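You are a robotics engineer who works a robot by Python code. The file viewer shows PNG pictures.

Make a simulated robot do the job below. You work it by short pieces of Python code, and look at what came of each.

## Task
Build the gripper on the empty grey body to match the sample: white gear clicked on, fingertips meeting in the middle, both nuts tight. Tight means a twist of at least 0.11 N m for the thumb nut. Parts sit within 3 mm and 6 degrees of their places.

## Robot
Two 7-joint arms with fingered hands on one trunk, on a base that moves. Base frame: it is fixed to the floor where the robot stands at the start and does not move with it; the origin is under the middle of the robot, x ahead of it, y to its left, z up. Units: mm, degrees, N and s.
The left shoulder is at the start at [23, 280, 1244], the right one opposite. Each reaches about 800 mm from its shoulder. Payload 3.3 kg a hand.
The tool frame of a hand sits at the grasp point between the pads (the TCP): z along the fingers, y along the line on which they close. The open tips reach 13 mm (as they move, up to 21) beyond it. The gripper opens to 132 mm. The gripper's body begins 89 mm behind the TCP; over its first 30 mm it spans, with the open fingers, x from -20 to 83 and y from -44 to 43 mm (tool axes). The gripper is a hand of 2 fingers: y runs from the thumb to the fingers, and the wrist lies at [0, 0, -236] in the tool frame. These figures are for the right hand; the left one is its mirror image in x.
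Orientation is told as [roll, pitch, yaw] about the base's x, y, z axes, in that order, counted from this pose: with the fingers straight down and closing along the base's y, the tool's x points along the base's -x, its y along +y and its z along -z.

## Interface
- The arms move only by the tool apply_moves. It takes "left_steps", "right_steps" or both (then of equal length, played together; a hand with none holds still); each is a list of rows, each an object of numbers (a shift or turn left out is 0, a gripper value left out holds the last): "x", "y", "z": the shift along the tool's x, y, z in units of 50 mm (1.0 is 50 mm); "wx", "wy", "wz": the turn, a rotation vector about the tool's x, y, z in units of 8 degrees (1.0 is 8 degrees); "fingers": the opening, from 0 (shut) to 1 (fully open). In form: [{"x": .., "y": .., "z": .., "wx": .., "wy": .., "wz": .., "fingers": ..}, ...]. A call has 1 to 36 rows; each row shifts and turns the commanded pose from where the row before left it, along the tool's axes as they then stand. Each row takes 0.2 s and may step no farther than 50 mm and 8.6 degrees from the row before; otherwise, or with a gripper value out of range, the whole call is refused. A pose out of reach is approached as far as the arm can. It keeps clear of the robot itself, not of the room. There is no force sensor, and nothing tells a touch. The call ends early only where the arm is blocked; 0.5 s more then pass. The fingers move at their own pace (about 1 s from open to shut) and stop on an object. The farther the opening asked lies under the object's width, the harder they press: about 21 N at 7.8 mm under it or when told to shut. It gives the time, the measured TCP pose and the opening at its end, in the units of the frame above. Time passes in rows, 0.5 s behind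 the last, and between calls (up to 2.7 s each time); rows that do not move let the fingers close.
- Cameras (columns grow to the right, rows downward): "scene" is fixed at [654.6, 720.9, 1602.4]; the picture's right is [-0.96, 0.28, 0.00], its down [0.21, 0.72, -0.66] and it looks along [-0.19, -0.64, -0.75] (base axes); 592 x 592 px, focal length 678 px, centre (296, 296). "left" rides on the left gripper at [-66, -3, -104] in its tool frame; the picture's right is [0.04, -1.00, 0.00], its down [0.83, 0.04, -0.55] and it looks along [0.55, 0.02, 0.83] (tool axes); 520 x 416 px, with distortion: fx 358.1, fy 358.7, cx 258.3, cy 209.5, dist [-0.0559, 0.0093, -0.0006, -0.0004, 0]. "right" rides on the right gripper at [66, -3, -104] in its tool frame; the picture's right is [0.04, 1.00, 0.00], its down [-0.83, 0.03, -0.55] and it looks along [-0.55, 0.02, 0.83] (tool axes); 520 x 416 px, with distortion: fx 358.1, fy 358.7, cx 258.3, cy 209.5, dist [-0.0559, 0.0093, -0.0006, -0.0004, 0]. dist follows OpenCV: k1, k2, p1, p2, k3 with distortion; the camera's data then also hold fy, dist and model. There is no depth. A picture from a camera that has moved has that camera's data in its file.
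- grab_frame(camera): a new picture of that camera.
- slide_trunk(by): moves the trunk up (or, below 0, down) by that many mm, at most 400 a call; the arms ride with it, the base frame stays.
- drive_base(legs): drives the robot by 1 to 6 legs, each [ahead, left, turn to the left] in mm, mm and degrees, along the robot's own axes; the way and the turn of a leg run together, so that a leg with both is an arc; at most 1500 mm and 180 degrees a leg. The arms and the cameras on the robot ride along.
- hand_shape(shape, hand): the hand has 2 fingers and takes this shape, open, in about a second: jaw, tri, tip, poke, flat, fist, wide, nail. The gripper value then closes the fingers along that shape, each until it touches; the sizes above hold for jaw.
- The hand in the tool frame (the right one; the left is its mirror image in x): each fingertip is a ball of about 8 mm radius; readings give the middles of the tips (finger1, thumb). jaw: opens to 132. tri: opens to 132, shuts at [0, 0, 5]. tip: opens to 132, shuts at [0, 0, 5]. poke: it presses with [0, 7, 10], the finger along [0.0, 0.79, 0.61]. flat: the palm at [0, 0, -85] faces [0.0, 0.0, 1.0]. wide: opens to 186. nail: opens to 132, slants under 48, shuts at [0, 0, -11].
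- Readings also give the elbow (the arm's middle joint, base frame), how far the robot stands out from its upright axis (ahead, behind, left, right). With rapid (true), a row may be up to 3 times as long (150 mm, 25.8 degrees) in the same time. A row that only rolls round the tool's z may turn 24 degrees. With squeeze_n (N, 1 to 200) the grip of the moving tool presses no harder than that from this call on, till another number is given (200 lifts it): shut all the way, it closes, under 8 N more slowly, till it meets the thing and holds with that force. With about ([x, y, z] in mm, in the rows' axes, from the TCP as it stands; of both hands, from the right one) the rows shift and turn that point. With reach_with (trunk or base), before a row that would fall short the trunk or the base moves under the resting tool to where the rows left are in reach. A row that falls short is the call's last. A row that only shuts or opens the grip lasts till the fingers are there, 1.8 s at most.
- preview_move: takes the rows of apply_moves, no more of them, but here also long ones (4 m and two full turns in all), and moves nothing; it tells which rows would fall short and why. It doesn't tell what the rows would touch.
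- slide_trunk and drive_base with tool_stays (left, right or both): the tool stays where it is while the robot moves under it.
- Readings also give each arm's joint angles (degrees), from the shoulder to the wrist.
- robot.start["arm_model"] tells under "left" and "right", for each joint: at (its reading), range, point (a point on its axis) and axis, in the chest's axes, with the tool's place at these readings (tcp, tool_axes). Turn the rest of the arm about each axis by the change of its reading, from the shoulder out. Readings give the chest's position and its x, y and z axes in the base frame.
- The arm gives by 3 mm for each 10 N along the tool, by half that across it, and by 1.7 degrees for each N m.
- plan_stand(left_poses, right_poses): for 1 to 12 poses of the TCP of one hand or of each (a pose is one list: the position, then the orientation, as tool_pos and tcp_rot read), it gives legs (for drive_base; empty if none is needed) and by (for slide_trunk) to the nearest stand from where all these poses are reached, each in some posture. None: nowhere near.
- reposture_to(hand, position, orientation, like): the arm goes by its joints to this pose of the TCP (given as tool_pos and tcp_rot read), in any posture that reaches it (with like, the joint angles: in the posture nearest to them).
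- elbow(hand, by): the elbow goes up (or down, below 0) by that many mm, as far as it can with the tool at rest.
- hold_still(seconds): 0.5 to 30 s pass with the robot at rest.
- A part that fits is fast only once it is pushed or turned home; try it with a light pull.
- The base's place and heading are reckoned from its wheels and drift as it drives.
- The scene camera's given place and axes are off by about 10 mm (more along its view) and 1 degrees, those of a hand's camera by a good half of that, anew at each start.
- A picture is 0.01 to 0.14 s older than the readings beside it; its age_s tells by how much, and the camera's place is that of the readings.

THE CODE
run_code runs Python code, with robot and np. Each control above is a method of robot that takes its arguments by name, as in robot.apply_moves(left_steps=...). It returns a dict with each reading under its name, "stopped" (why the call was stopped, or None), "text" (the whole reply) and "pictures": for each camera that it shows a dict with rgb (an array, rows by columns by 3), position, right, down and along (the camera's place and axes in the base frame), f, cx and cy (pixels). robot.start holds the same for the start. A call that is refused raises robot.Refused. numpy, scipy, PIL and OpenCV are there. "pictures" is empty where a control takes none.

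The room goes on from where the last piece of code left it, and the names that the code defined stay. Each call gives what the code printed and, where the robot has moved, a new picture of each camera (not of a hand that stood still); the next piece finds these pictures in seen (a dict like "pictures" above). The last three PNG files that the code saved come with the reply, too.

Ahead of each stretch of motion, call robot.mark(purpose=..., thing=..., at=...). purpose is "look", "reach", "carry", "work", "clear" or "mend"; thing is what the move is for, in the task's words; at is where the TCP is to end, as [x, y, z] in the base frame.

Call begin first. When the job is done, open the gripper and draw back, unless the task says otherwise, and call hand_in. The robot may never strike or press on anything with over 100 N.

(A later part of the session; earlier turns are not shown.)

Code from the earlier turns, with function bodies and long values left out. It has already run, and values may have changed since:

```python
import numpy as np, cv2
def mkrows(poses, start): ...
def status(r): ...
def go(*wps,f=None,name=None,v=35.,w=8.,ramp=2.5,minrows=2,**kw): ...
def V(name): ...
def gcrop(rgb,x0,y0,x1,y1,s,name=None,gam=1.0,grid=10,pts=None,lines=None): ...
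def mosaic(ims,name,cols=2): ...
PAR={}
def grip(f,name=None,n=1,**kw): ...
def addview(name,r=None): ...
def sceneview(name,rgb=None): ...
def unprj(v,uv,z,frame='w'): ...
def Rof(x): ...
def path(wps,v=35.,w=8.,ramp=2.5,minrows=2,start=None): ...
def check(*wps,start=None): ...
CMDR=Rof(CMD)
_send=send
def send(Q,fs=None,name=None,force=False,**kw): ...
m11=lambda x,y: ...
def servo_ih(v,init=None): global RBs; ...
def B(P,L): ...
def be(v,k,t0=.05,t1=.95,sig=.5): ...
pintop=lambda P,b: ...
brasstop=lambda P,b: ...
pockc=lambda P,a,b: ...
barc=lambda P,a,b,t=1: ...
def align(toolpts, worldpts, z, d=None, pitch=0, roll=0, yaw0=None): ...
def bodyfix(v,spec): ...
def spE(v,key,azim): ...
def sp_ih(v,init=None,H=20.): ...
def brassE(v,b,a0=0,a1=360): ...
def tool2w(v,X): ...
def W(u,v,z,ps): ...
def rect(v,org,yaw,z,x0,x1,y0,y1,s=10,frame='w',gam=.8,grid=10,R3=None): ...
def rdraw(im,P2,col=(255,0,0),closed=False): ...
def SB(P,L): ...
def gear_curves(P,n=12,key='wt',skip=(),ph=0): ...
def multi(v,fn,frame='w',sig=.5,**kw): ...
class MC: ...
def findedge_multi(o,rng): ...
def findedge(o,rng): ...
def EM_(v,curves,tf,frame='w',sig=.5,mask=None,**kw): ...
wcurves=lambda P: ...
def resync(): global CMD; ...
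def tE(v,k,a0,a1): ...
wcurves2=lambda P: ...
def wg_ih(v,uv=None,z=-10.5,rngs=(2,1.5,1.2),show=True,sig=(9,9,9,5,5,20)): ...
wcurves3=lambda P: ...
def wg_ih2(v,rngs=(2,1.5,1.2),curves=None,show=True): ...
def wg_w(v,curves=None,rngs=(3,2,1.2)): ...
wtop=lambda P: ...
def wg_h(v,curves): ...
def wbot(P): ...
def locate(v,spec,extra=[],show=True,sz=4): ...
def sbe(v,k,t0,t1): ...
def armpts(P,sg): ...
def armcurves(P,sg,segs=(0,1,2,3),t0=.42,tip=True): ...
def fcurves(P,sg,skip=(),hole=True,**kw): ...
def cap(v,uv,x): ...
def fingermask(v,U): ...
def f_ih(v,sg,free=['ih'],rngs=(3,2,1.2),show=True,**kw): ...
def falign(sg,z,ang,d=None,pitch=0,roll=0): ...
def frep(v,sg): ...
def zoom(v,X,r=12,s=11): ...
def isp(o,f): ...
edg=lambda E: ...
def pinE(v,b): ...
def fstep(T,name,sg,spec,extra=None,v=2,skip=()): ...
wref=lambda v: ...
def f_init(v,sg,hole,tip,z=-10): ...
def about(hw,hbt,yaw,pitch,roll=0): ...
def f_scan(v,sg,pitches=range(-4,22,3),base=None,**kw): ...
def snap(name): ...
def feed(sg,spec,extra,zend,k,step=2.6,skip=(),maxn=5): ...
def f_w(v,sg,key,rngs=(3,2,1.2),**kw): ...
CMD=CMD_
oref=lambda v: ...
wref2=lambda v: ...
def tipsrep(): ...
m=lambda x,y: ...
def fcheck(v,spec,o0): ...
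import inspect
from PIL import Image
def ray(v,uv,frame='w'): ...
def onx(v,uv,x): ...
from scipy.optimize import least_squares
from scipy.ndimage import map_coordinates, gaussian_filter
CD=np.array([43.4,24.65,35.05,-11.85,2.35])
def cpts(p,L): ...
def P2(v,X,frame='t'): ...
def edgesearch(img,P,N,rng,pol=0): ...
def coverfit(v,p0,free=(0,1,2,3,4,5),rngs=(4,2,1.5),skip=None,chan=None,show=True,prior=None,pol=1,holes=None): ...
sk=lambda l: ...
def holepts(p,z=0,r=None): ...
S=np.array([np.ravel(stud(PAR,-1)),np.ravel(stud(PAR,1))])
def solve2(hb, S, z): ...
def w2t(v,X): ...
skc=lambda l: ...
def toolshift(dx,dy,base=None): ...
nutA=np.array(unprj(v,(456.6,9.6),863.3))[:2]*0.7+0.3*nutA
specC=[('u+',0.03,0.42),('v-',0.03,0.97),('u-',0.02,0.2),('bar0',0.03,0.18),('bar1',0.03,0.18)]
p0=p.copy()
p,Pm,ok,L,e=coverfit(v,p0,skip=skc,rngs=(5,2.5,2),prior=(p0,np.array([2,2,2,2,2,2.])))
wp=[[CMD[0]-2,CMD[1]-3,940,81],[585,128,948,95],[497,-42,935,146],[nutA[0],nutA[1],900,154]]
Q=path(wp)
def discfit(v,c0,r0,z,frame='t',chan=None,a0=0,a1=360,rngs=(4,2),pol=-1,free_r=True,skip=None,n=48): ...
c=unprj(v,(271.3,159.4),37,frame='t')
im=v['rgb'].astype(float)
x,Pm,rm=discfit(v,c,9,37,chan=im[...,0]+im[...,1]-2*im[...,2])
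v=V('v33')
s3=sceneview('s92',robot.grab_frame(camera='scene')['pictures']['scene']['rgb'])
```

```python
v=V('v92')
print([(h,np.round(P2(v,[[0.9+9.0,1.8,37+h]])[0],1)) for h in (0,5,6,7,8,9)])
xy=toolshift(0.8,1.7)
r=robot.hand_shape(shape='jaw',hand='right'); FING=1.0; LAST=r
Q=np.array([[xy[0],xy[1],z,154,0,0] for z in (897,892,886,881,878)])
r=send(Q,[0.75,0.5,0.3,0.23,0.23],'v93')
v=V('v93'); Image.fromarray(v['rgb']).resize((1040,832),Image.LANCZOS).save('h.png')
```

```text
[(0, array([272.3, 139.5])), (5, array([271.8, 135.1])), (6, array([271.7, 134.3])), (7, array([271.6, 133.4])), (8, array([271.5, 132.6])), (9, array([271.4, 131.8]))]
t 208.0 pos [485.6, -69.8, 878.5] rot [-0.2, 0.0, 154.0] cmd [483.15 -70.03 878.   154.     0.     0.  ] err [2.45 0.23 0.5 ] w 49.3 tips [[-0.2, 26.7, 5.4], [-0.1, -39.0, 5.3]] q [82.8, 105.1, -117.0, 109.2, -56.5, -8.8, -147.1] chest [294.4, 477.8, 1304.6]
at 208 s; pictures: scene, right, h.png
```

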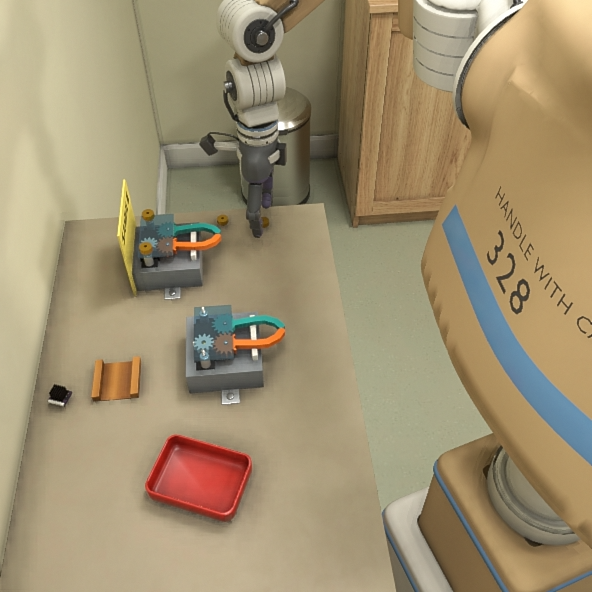

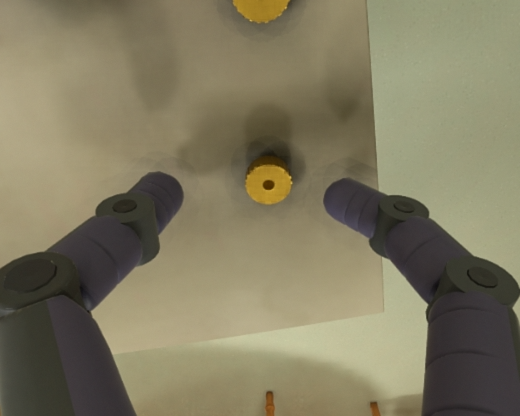

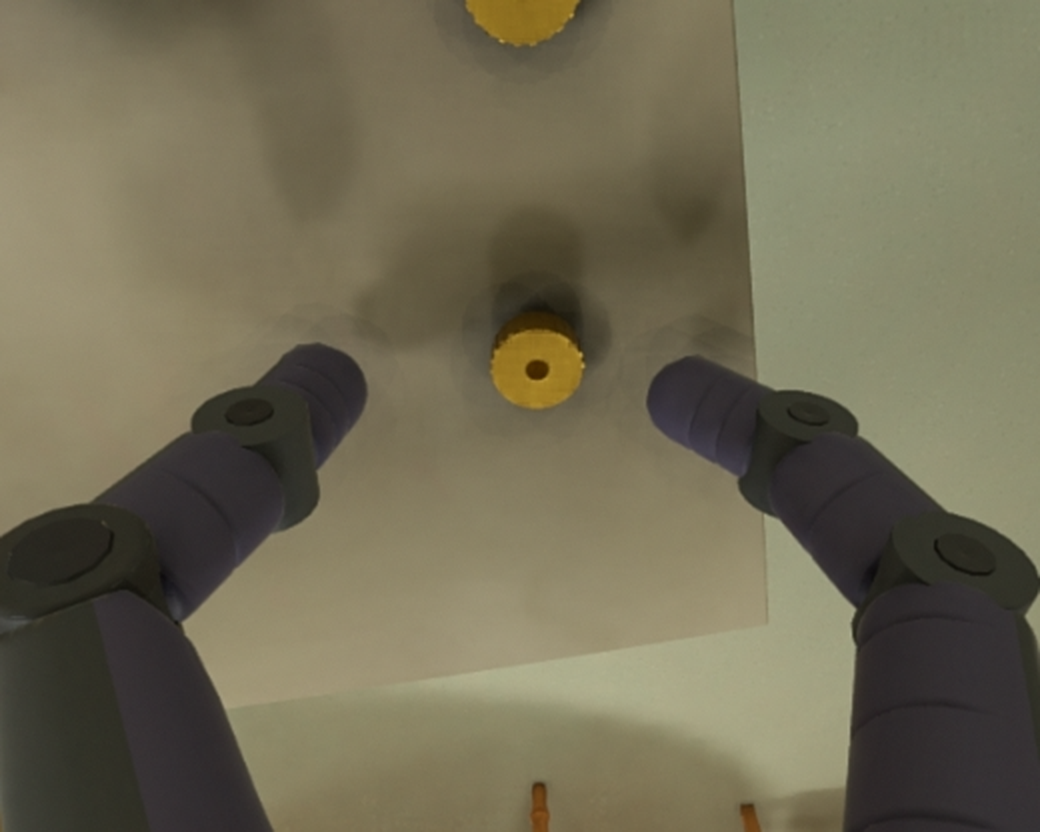

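```python
snap('v94')
v=V('v94'); print(v['w'],np.round(v['tips'],1))
def nutchan(v):
    im=v['rgb'].astype(float); return im[...,0]+im[...,1]-2*im[...,2]
for z in (13,14,15,16,17):
    c=unprj(v,(268.6,184.7),z,frame='t')
    x,Pm,rm=discfit(v,c,9,z,chan=nutchan(v)); 
    v2=V('v92'); c2=unprj(v2,(271.3,159.4),z+22,frame='t'); x2,_,_=discfit(v2,c2,9,z+22,chan=nutchan(v2))
    print(z,np.round(x,2),np.round(x2,2),round(rm,2))
gcrop(v['rgb'],190,130,350,230,7,'m.png',gam=0.8,pts=[(Pm,'red')]);
```

```text
49.3 [[ -0.2  26.7   5.4]
 [ -0.1 -39.    5.3]]
13 [ 1.66 -0.45  8.65] [1.86 1.65 8.83] 0.25
14 [ 1.1  -0.38  8.73] [1.38 1.72 8.89] 0.25
15 [ 0.54 -0.32  8.8 ] [0.91 1.79 8.95] 0.25
16 [-0.02 -0.26  8.87] [0.45 1.86 9.02] 0.25
17 [-0.58 -0.19  8.94] [-0.03  1.93  9.08] 0.25
at 208 s; pictures: m.png
```

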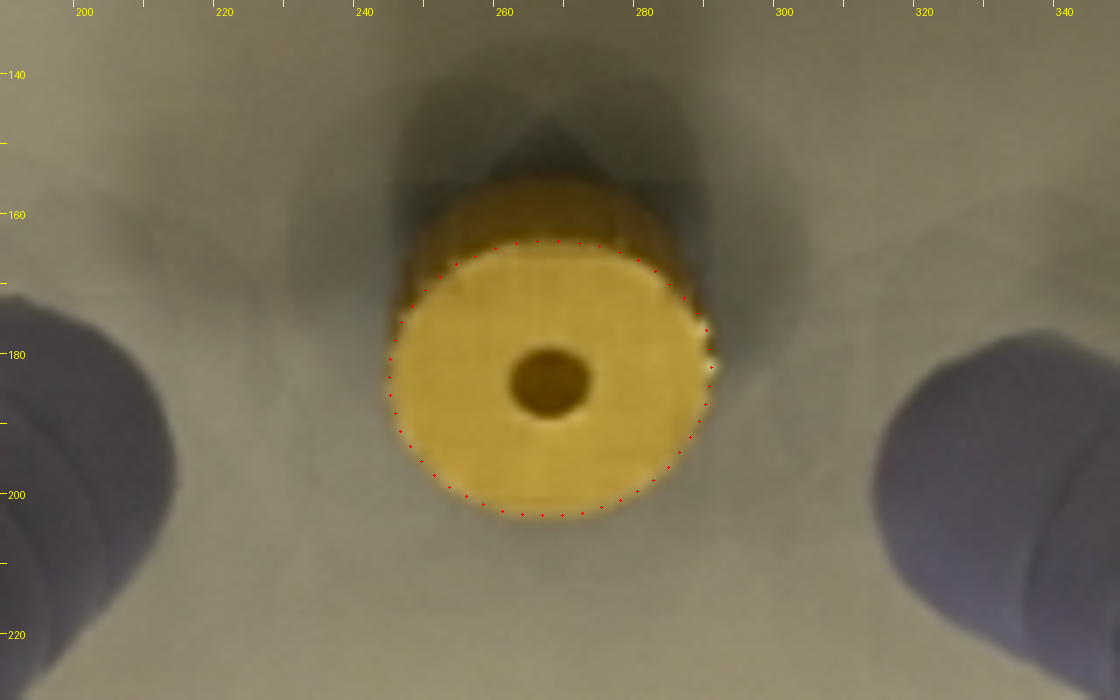

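```python
xy=toolshift(0.1,-0.25)
r=go([xy[0],xy[1],863.2,154],v=8)
r=grip(0.0,name='v95',squeeze_n=200)
v=V('v95')
c=unprj(v,(268.6,205),0.3,frame='t')
x,Pm,rm=discfit(v,(0.3,0),8.9,0.3,chan=nutchan(v),skip=lambda a:60<a<120 or 240<a<300,rngs=(6,3,2)); print(x,rm)
gcrop(v['rgb'],190,140,350,250,7,'m.png',gam=0.8,pts=[(Pm,'red')]);
```

```text
t 209.6 pos [484.1, -70.5, 864.5] rot [-0.1, -0.1, 154.0] cmd [483.35 -69.85 863.2  154.     0.     0.  ] err [ 0.75 -0.65  1.3 ] w 29.8 tips [[-0.5, 23.2, 4.8], [-0.7, -24.5, 5.2]] q [81.7, 103.0, -120.3, 107.5, -52.0, -9.0, -147.1] chest [294.3, 477.9, 1304.7]
t 210.7 pos [484.6, -70.5, 864.1] rot [-0.1, 0.0, 154.0] cmd [483.35 -69.85 863.2  154.     0.     0.  ] err [ 1.25 -0.65  0.9 ] w 11.6 tips [[-0.2, 14.9, 5.0], [-0.4, -11.8, 3.9]] q [81.7, 102.9, -120.4, 107.5, -51.9, -9.0, -147.1] chest [294.4, 477.7, 1304.6]
[0.11 1.06 8.68] 0.5284493942682521
at 211 s; pictures: scene, right, m.png
```

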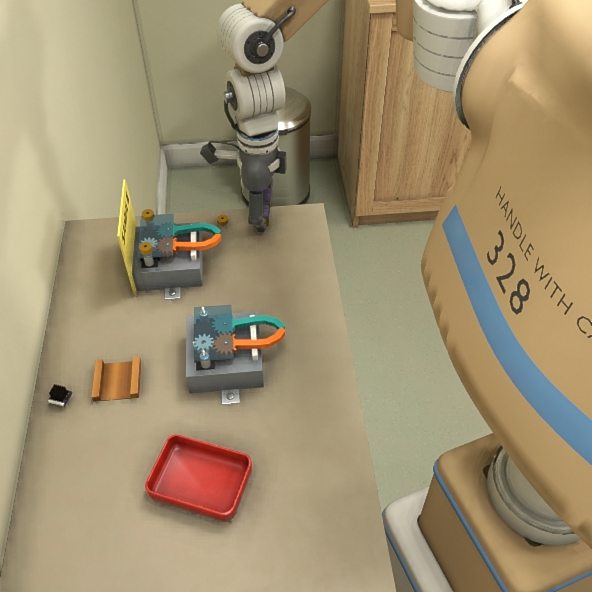

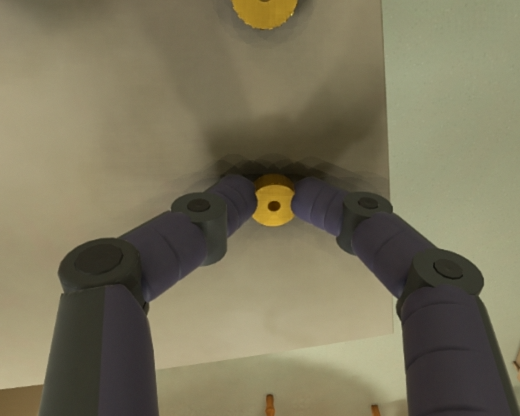

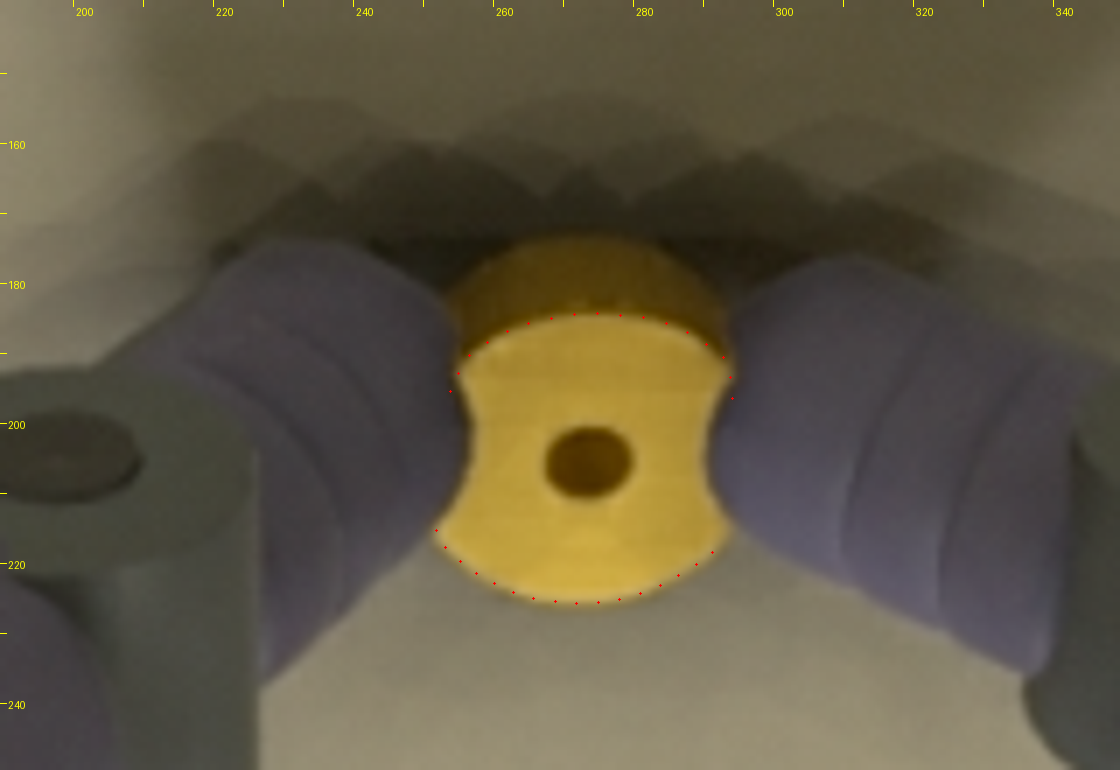

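```python
robot.mark(purpose='carry',thing='thumb nut',at=[float(S[1][0]),float(S[1][1]),932.])
Q=np.array([[CMD[0],CMD[1],z,154,0,0] for z in (866,872,880)])
r=send(Q,[0]*3,'v96')
v=V('v96')
x,Pm,rm=discfit(v,(0.1,1),8.9,0.5,chan=nutchan(v),skip=lambda a:42<a<128 or 232<a<318,rngs=(6,3,2),n=72); print(x,rm)
gcrop(v['rgb'],190,140,350,250,7,'m.png',gam=0.8,pts=[(Pm,'red')]);
```

```text
t 211.7 pos [484.1, -70.5, 881.8] rot [-0.1, 0.1, 153.9] cmd [483.35 -69.85 880.   154.     0.     0.  ] err [ 0.75 -0.65  1.8 ] w 11.1 tips [[-0.1, 14.1, 5.2], [-0.4, -11.8, 3.9]] q [81.9, 105.3, -115.8, 109.7, -56.7, -8.7, -146.8] chest [294.3, 477.9, 1304.6]
[-0.04  0.98  8.69] 0.2732541343932278
at 212 s; pictures: scene, right, m.png
```

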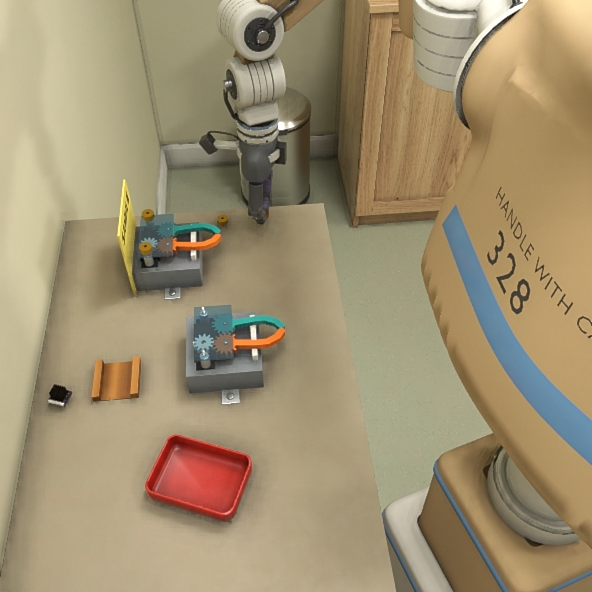

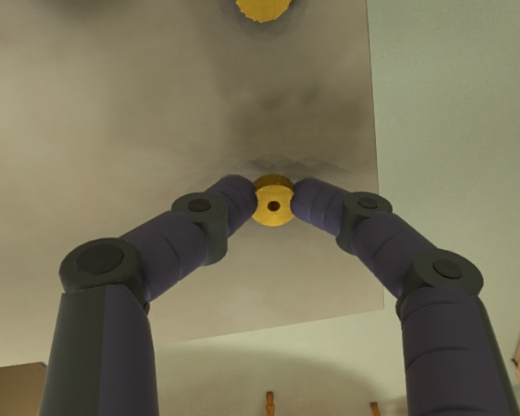

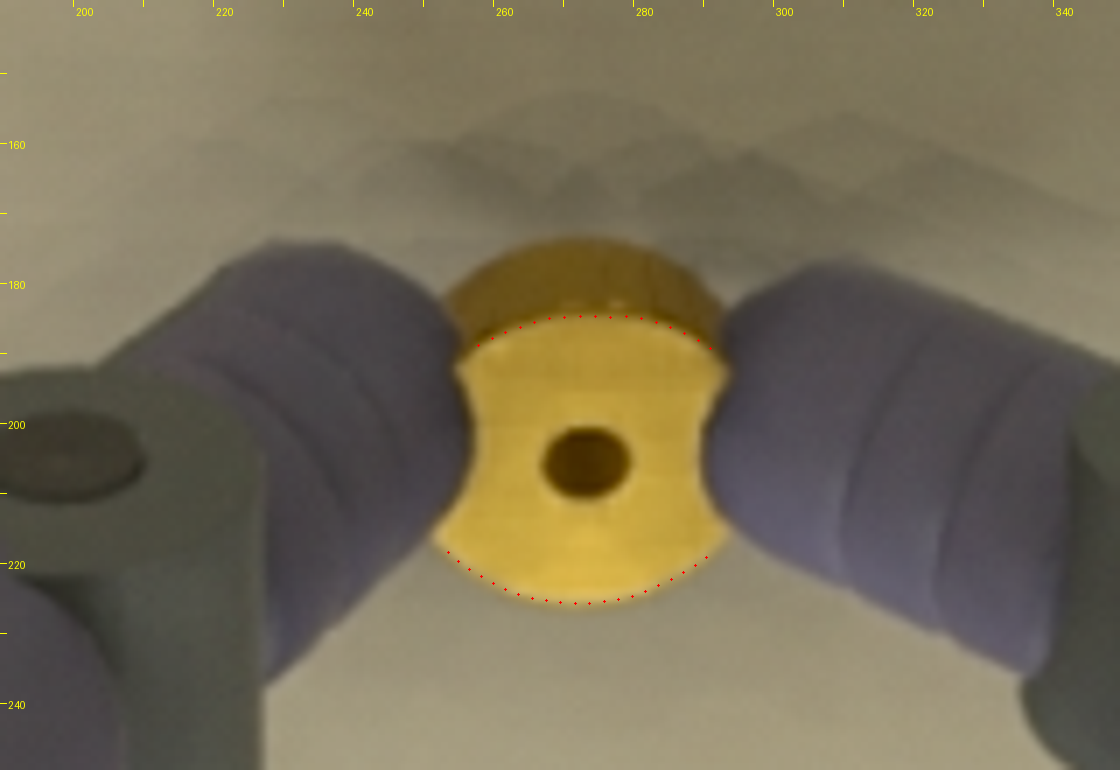

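```python
def over(s,nxy,z,yaw):
    a=np.radians(yaw); dx,dy=nxy
    return [s[0]-(-np.cos(a)*dx-np.sin(a)*dy), s[1]-(-np.sin(a)*dx+np.cos(a)*dy), z, yaw,0,0]
nxy=(-0.25,0.98)
tg=over(S[1],nxy,939,232); print(np.round(tg,2))
wp=[[CMD[0]+3,CMD[1]+6,925,158],[510,-15,956,172],[tg[0]-10,tg[1]-18,958,226],tg]
print(check(*wp)); Q=path(wp,ramp=3); print(np.round(Q,1))
r=send(Q,[0]*len(Q),'v97')
v=V('v97'); Image.fromarray(v['rgb']).resize((1040,832),Image.LANCZOS).save('h.png')
```

```text
[629.41 206.61 939.   232.     0.     0.  ]
every row is in reach
[[483.4 -69.8 885.7 154.2   0.    0. ]
 [484.1 -68.4 902.9 155.2   0.    0. ]
 [487.6 -61.2 930.2 159.1   0.    0. ]
 [499.6 -36.2 949.9 166.3   0.    0. ]
 [513.9  -7.2 956.2 174.1   0.    0. ]
 [529.2  22.4 956.8 182.    0.    0. ]
 [545.3  52.8 957.2 189.8   0.    0. ]
 [561.6  83.1 957.5 197.5   0.    0. ]
 [578.1 113.4 957.8 205.2   0.    0. ]
 [594.5 143.3 957.9 213.1   0.    0. ]
 [610.1 171.6 958.  220.9   0.    0. ]
 [622.  193.3 956.1 227.5   0.    0. ]
 [627.6 203.4 943.4 230.9   0.    0. ]
 [629.4 206.6 939.  232.    0.    0. ]]
t 214.8 pos [629.0, 207.1, 939.4] rot [0.2, -0.1, -128.2] cmd [629.41 206.61 939.   232.     0.     0.  ] err [-0.41  0.49  0.4 ] w 11.3 tips [[-0.1, 14.1, 5.2], [-0.4, -11.8, 3.9]] q [100.3, 46.9, -118.3, 122.6, -68.8, -5.6, -152.9] chest [295.1, 479.6, 1299.1]
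at 215 s; pictures: scene, right, h.png
```

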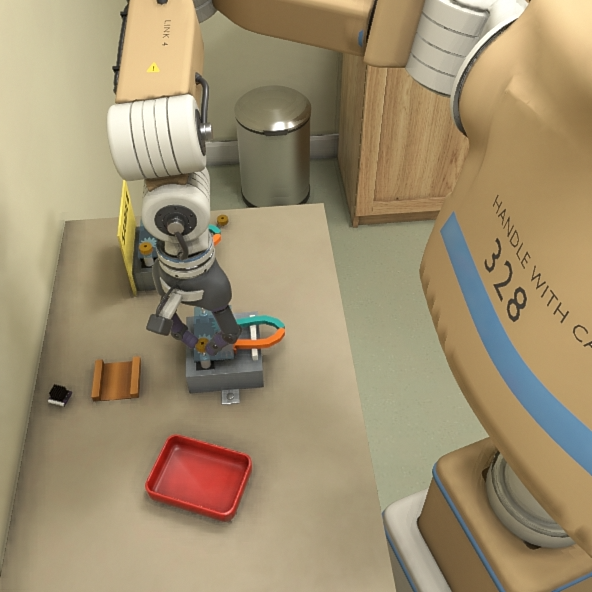

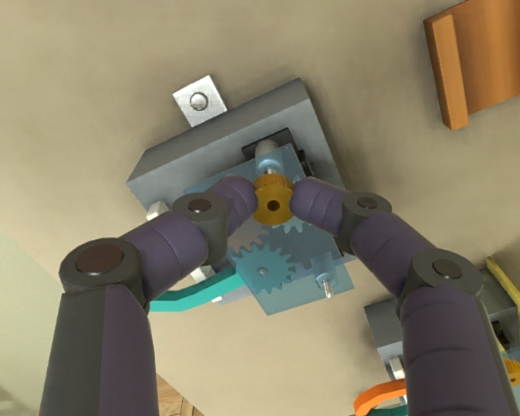

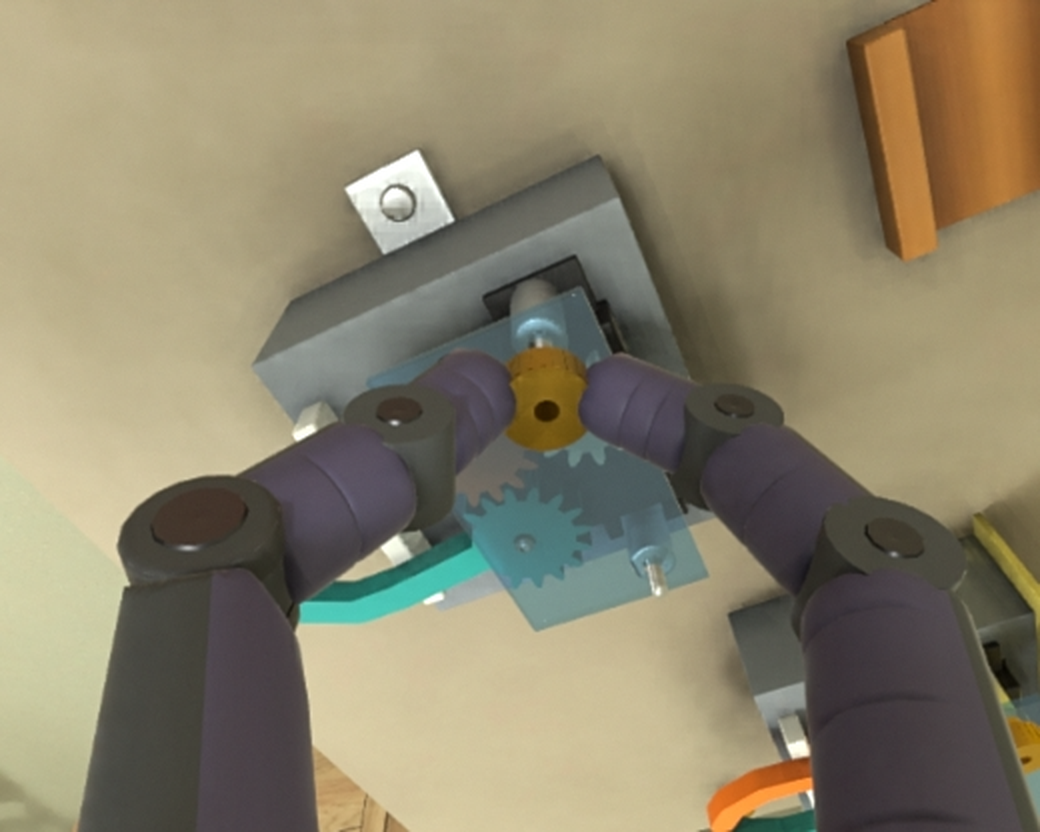

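```python
v=V('v97')
print(P2(v,[pintop(PAR,-1)[0] if np.ndim(pintop(PAR,-1))>1 else pintop(PAR,-1)],'w'),P2(v,S,'w'),P2(v,[[*S[1][:2],911.5],[*S[0][:2],911.5]],'w'))
spec=[('v+',0.03,0.97),('u+',0.62,0.97),('u-',0.8,0.97)]
o=locate(v,spec,[])
print(type(o))
St=w2t(v,S); print(np.round(St,2))
x,Pm,rm=discfit(v,(0,1),8.7,0.9,chan=nutchan(v),skip=lambda a:42<a<128 or 232<a<318,rngs=(4,2),n=72); print(x,rm)
def bedges(v,n=30):
    b=PAR['bdim']; C=[(b[0],-b[2]),(b[1],-b[2]),(b[1],b[2]),(b[0],b[2])]
    L=[[C[i][0]+(C[(i+1)%4][0]-C[i][0])*t,C[i][1]+(C[(i+1)%4][1]-C[i][1])*t,0] for i in range(4) for t in np.linspace(0,1,n)]
    return P2(v,B(PAR,np.array(L)),'w')
def studpts(v):
    out=[]
    for s_ in S:
        out+= [[s_[0]+5.5*np.cos(t),s_[1]+5.5*np.sin(t),911.5] for t in np.linspace(0,6.28,20)]+[list(s_)]+[[s_[0]+2.0*np.cos(t),s_[1]+2.0*np.sin(t),914.6] for t in np.linspace(0,6.28,10)]
    return P2(v,np.array(out),'w')
gcrop(v['rgb'],115,65,375,325,5,'m.png',gam=0.8,pts=[(bedges(v),'red'),(studpts(v),'yellow'),(P2(v,np.vstack([pintop(PAR,-1)]),'w'),'red')])
ims=[gcrop(v['rgb'],245,140,295,190,14,gam=0.8,pts=[(studpts(v),'red')]),gcrop(v['rgb'],300,255,350,305,14,gam=0.8,pts=[(studpts(v),'red')])]
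mosaic(ims,'m2.png',2)
```

```text
[[260.78 273.29]] [[328.14 295.5 ]
 [271.02 182.96]] [[269.98 171.14]
 [324.78 280.93]]
d_v97 [-0.24  0.05 -0.04 -0.   -0.02 -0.08] +- [0.13 0.15 0.26 0.12 0.12 0.09]
rms {'v97': 0.19}
<class 'list'>
[[-62.58  33.17  17.35]
 [ -0.14   1.19  17.36]]
[0.11 0.88 8.72] 0.46591982513336955
at 215 s; pictures: m.png, m2.png
```

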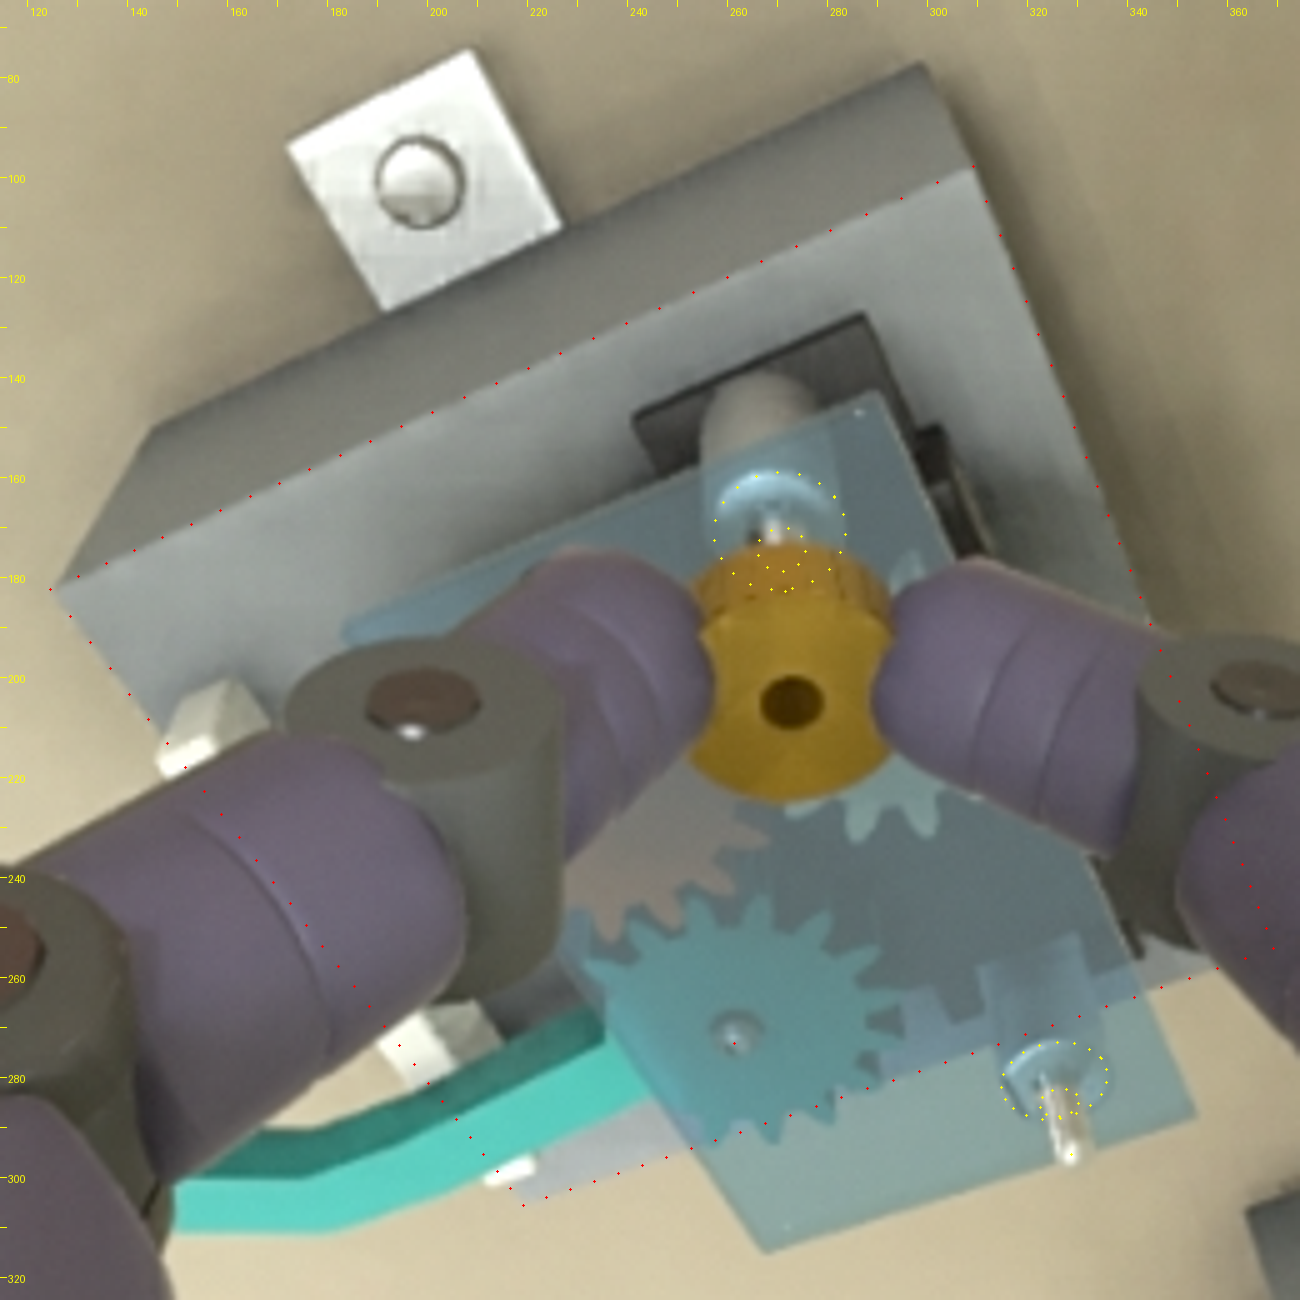

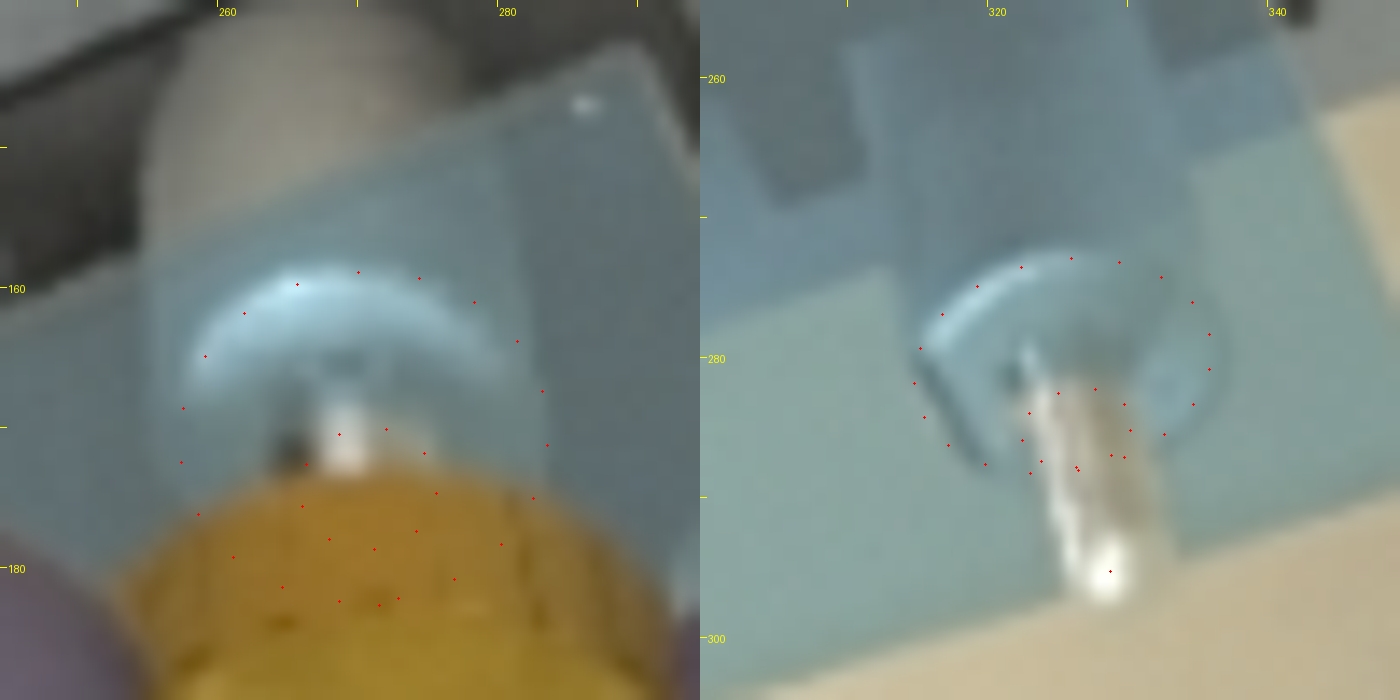

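```python
xy=toolshift(0.0,0.2)
Q=np.array([[xy[0],xy[1],z,232,0,0] for z in (937.5,935.5,933.5,932)])
r=send(Q,[0]*4,'v98')
v=V('v98')
def rep(v,spec,k=1,ex=[]):
    o=locate(v,spec,ex)
    St=w2t(v,S); 
    x,Pm,rm=discfit(v,(0,0.8),8.7,0.9,chan=nutchan(v),skip=lambda a:42<a<128 or 232<a<318,rngs=(5,2),n=72)
    print('stud in tool',np.round(St[k],2),'nut',np.round(x,2),round(rm,2),'hand z',round(921.61+St[k][2],2))
    gcrop(v['rgb'],115,65,405,325,4,'m.png',gam=0.8,pts=[(bedges(v),'red'),(studpts(v),'yellow'),(Pm,'cyan')])
rep(v,[('v+',0.03,0.97),('u+',0.65,0.97),('u-',0.83,0.97)])
```

```text
t 216.0 pos [630.9, 208.1, 934.1] rot [0.1, 0.0, -128.2] cmd [629.57 206.49 932.   232.     0.     0.  ] err [1.33 1.61 2.1 ] w 10.8 tips [[-0.1, 14.1, 5.2], [0.9, -14.1, 4.5]] q [99.1, 46.9, -118.5, 121.7, -67.9, -6.5, -153.8] chest [295.4, 479.9, 1299.2]
d_v98 [ 0.53  0.26  0.09 -0.   -0.03 -0.09] +- [0.12 0.14 0.24 0.12 0.12 0.09]
rms {'v98': 0.19}
stud in tool [-0.78  0.52 10.48] nut [0.48 0.53 8.75] 0.3 hand z 932.09
at 216 s; pictures: scene, right, m.png
```

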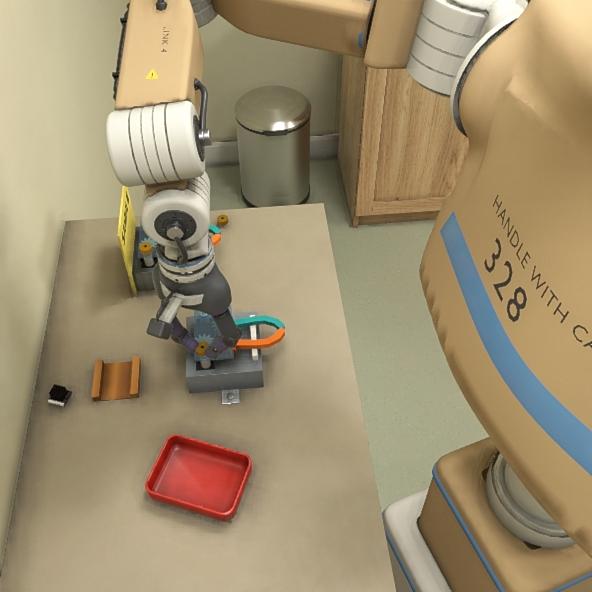

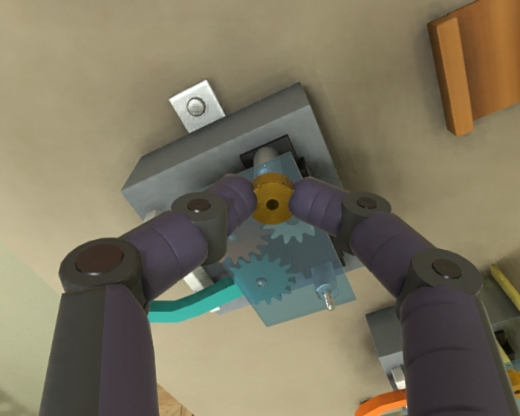

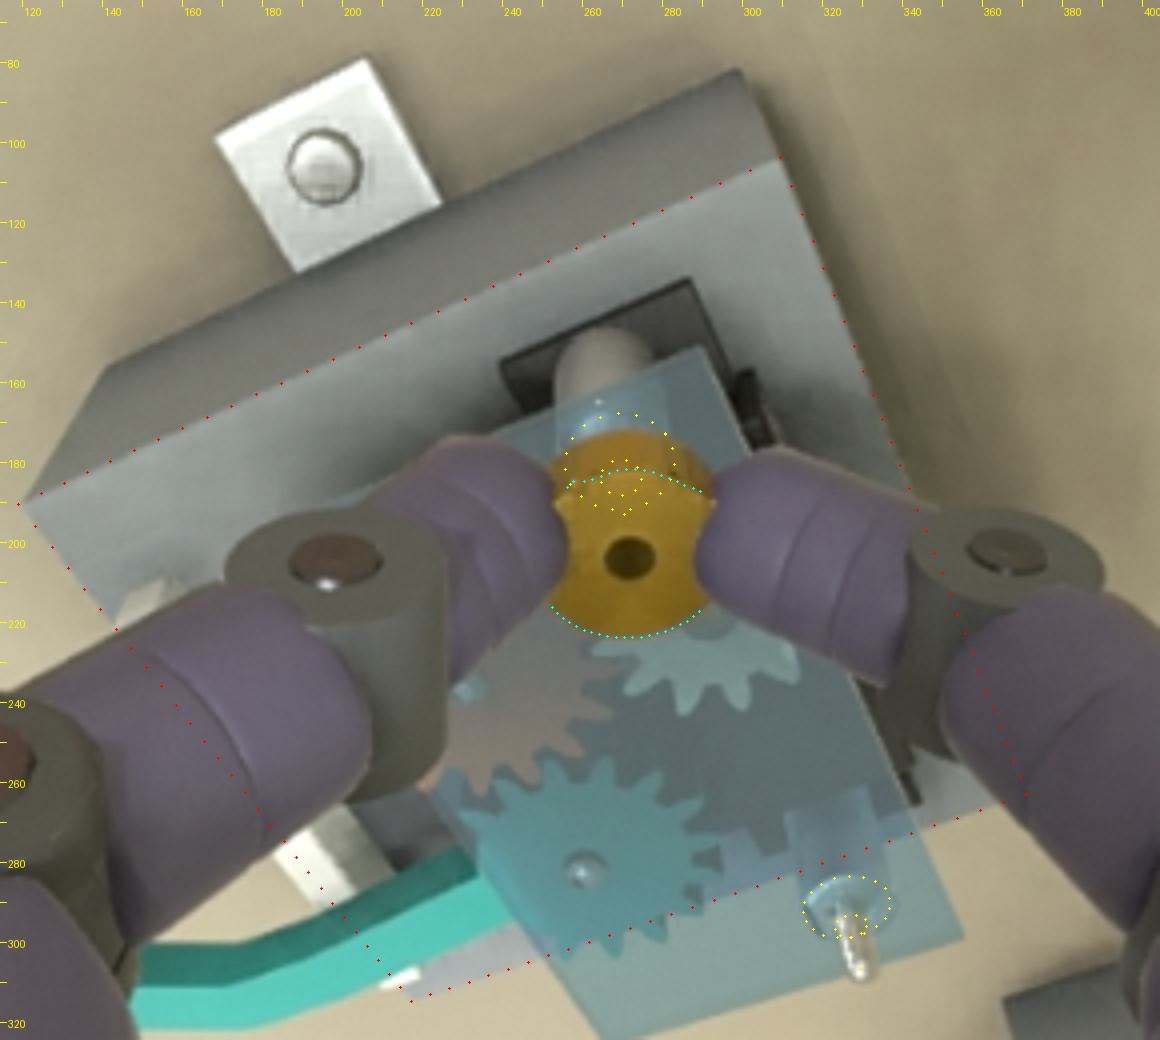

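```python
xy=toolshift(-0.55,0.0)
Q=np.array([[xy[0],xy[1],z,232,0,0] for z in (931.6,930.6,929.6)])
r=send(Q,[0]*3,'v99')
v=V('v99')
rep(v,[('v+',0.03,0.97),('u+',0.67,0.97),('u-',0.85,0.97)])
mosaic([gcrop(V(n)['rgb'],240,160,305,235,8,gam=0.8) for n in ('v97','v98','v99')],'m2.png',3)
```

```text
t 216.8 pos [631.3, 208.4, 931.9] rot [0.2, 0.1, -128.2] cmd [629.23 206.05 929.6  232.     0.     0.  ] err [2.07 2.35 2.3 ] w 10.8 tips [[-0.1, 14.1, 5.2], [0.4, -12.5, 3.6]] q [98.9, 46.9, -118.5, 121.8, -67.9, -6.9, -153.7] chest [295.2, 480.0, 1299.3]
d_v99 [ 0.82  0.71  1.23 -0.   -0.03 -0.12] +- [0.12 0.14 0.24 0.12 0.12 0.09]
rms {'v99': 0.21}
stud in tool [-0.76  0.57  9.22] nut [-0.11  0.86  8.85] 0.43 hand z 930.83
at 217 s; pictures: scene, m.png, m2.png
```

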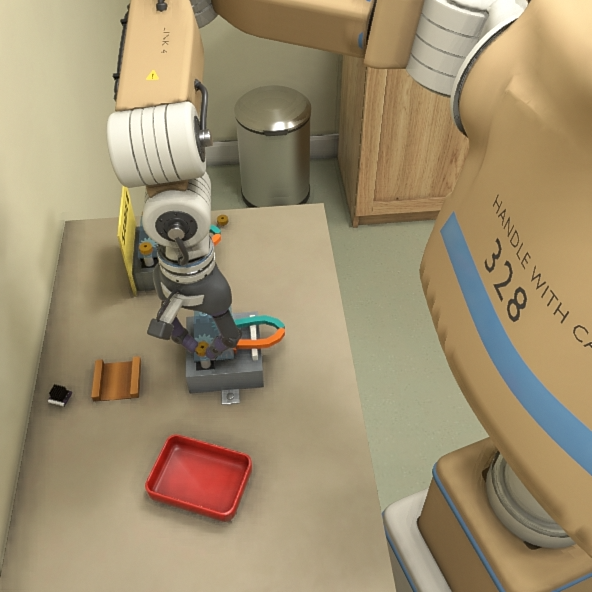

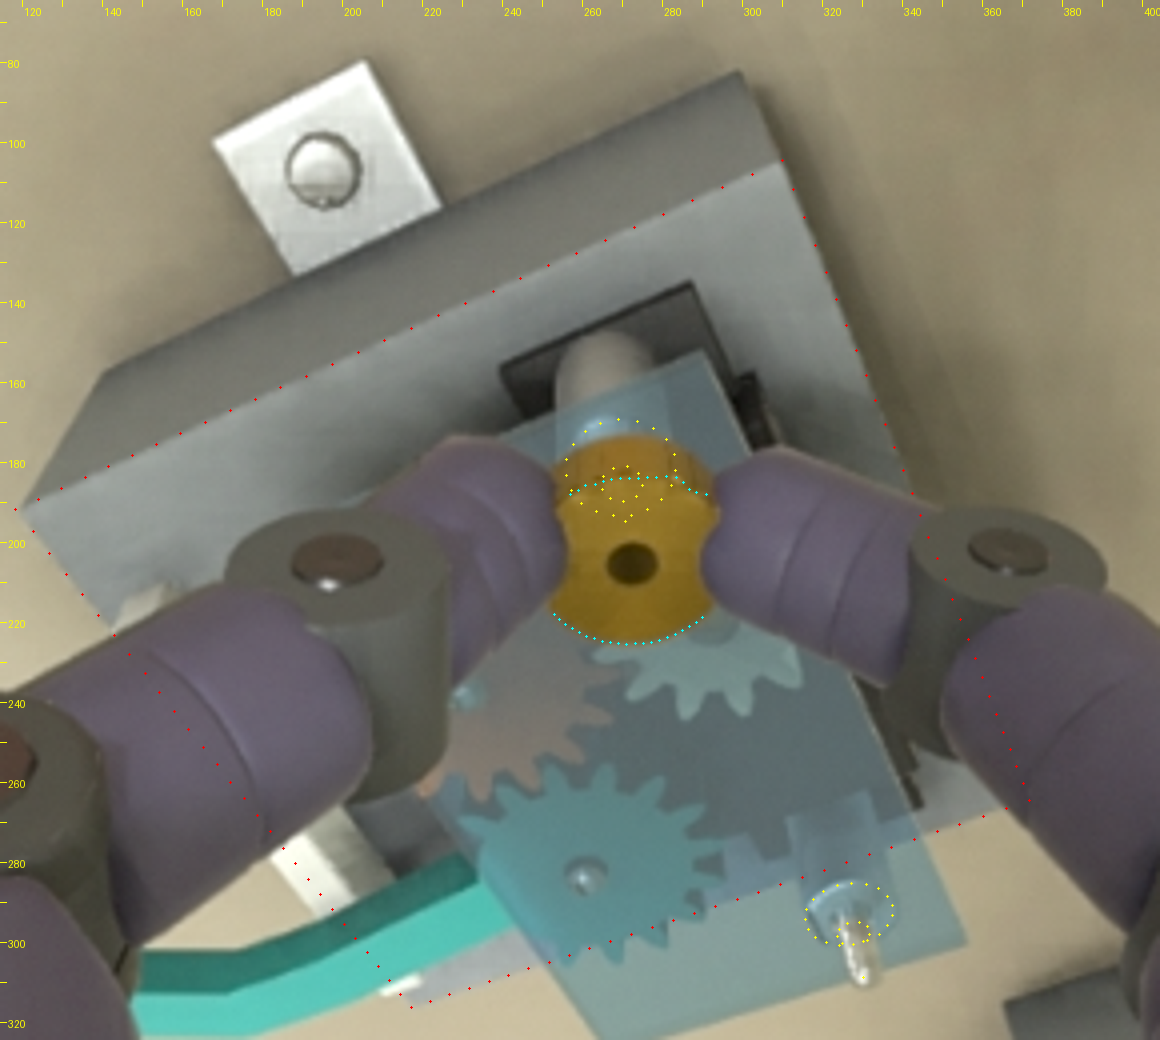

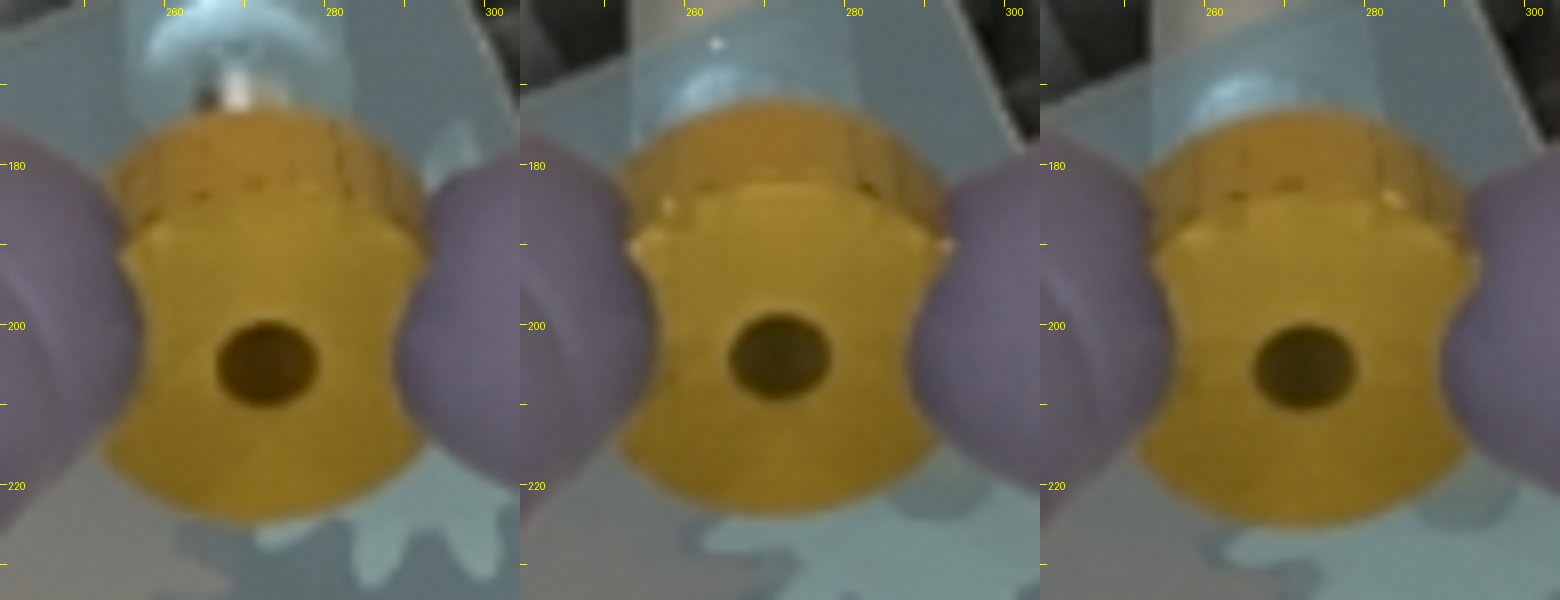

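```python
def twrows(degs,f=None): 
    return [dict(wz=d/8.0,**({} if f is None else {'fingers':f})) for d in degs]
degs=[10,20]+[24]*11+[18,8]
print(sum(degs))
for kw in ({},{'about':[-0.3,0.8,0]}):
    try:
        print(robot.preview_move(right_steps=twrows(degs,0.0),**kw)['text'][:600])
    except Exception as e: print('ERR',e)
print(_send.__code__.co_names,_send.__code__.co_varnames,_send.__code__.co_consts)
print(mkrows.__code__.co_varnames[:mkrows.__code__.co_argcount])
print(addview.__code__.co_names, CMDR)
```

```text
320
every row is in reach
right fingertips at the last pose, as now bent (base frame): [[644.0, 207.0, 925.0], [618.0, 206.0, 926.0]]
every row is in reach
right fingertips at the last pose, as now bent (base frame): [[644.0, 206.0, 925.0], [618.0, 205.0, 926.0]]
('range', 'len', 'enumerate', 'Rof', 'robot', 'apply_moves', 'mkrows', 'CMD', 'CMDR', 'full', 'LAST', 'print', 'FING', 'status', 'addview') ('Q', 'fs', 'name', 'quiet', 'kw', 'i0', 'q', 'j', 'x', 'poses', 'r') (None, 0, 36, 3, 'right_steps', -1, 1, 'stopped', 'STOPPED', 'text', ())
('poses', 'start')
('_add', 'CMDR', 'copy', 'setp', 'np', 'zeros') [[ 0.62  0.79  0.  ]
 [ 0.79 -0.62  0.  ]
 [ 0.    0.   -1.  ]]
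at 217 s; pictures: scene
```

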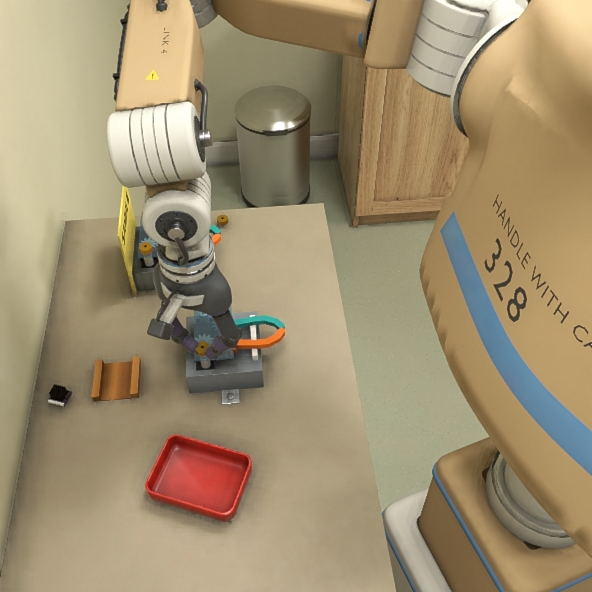

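```python
def twist(degs,ab=(0,0),f=None,name=None,**kw):
    """clockwise from above for positive degs"""
    global CMD,CMDR,LAST,FING
    fs=[f]*len(degs) if (f is None or np.isscalar(f)) else list(f)
    rows=[dict(wz=d/8.0,**({} if g is None else {'fingers':float(g)})) for d,g in zip(degs,fs)]
    k=dict(kw)
    if any(ab): k['about']=[float(ab[0]),float(ab[1]),0.0]
    r=robot.apply_moves(right_steps=rows,**k)
    c=toolshift(*ab); new=over(c,ab,CMD[2],CMD[3]-sum(degs))
    CMD=np.array(new,float); CMDR=Rof(*CMD[3:6]) if ROFSTYLE==3 else Rof(CMD[3:6]) if ROFSTYLE==1 else Rof(CMD)
    LAST=r
    if fs[-1] is not None: FING=fs[-1]
    if r['stopped']: print('STOPPED',r['stopped'],r['text'])
    status(r)
    if name: addview(name,r)
    return r
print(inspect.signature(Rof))
for st,fn in ((3,lambda:Rof(*CMD[3:6])),(1,lambda:Rof(CMD[3:6])),(6,lambda:Rof(CMD))):
    try:
        if np.allclose(fn(),CMDR,atol=1e-6): ROFSTYLE=st; print('style',st); break
    except Exception as e: print(st,e)
robot.mark(purpose='work',thing='thumb nut',at=[float(S[1][0]),float(S[1][1]),928.])
try:
    r=twist(degs,(-0.1,0.8),0.0,'v100')
except robot.Refused as e:
    print('refused',e)
v=V('v100'); Image.fromarray(v['rgb']).resize((1040,832),Image.LANCZOS).save('h.png')
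```

```text
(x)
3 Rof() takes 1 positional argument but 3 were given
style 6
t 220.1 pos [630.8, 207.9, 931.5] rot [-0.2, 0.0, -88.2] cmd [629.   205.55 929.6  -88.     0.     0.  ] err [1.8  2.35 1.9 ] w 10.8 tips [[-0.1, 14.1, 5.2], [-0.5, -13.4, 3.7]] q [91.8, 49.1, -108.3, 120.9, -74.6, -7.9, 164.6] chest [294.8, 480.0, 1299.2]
at 220 s; pictures: scene, right, h.png
```

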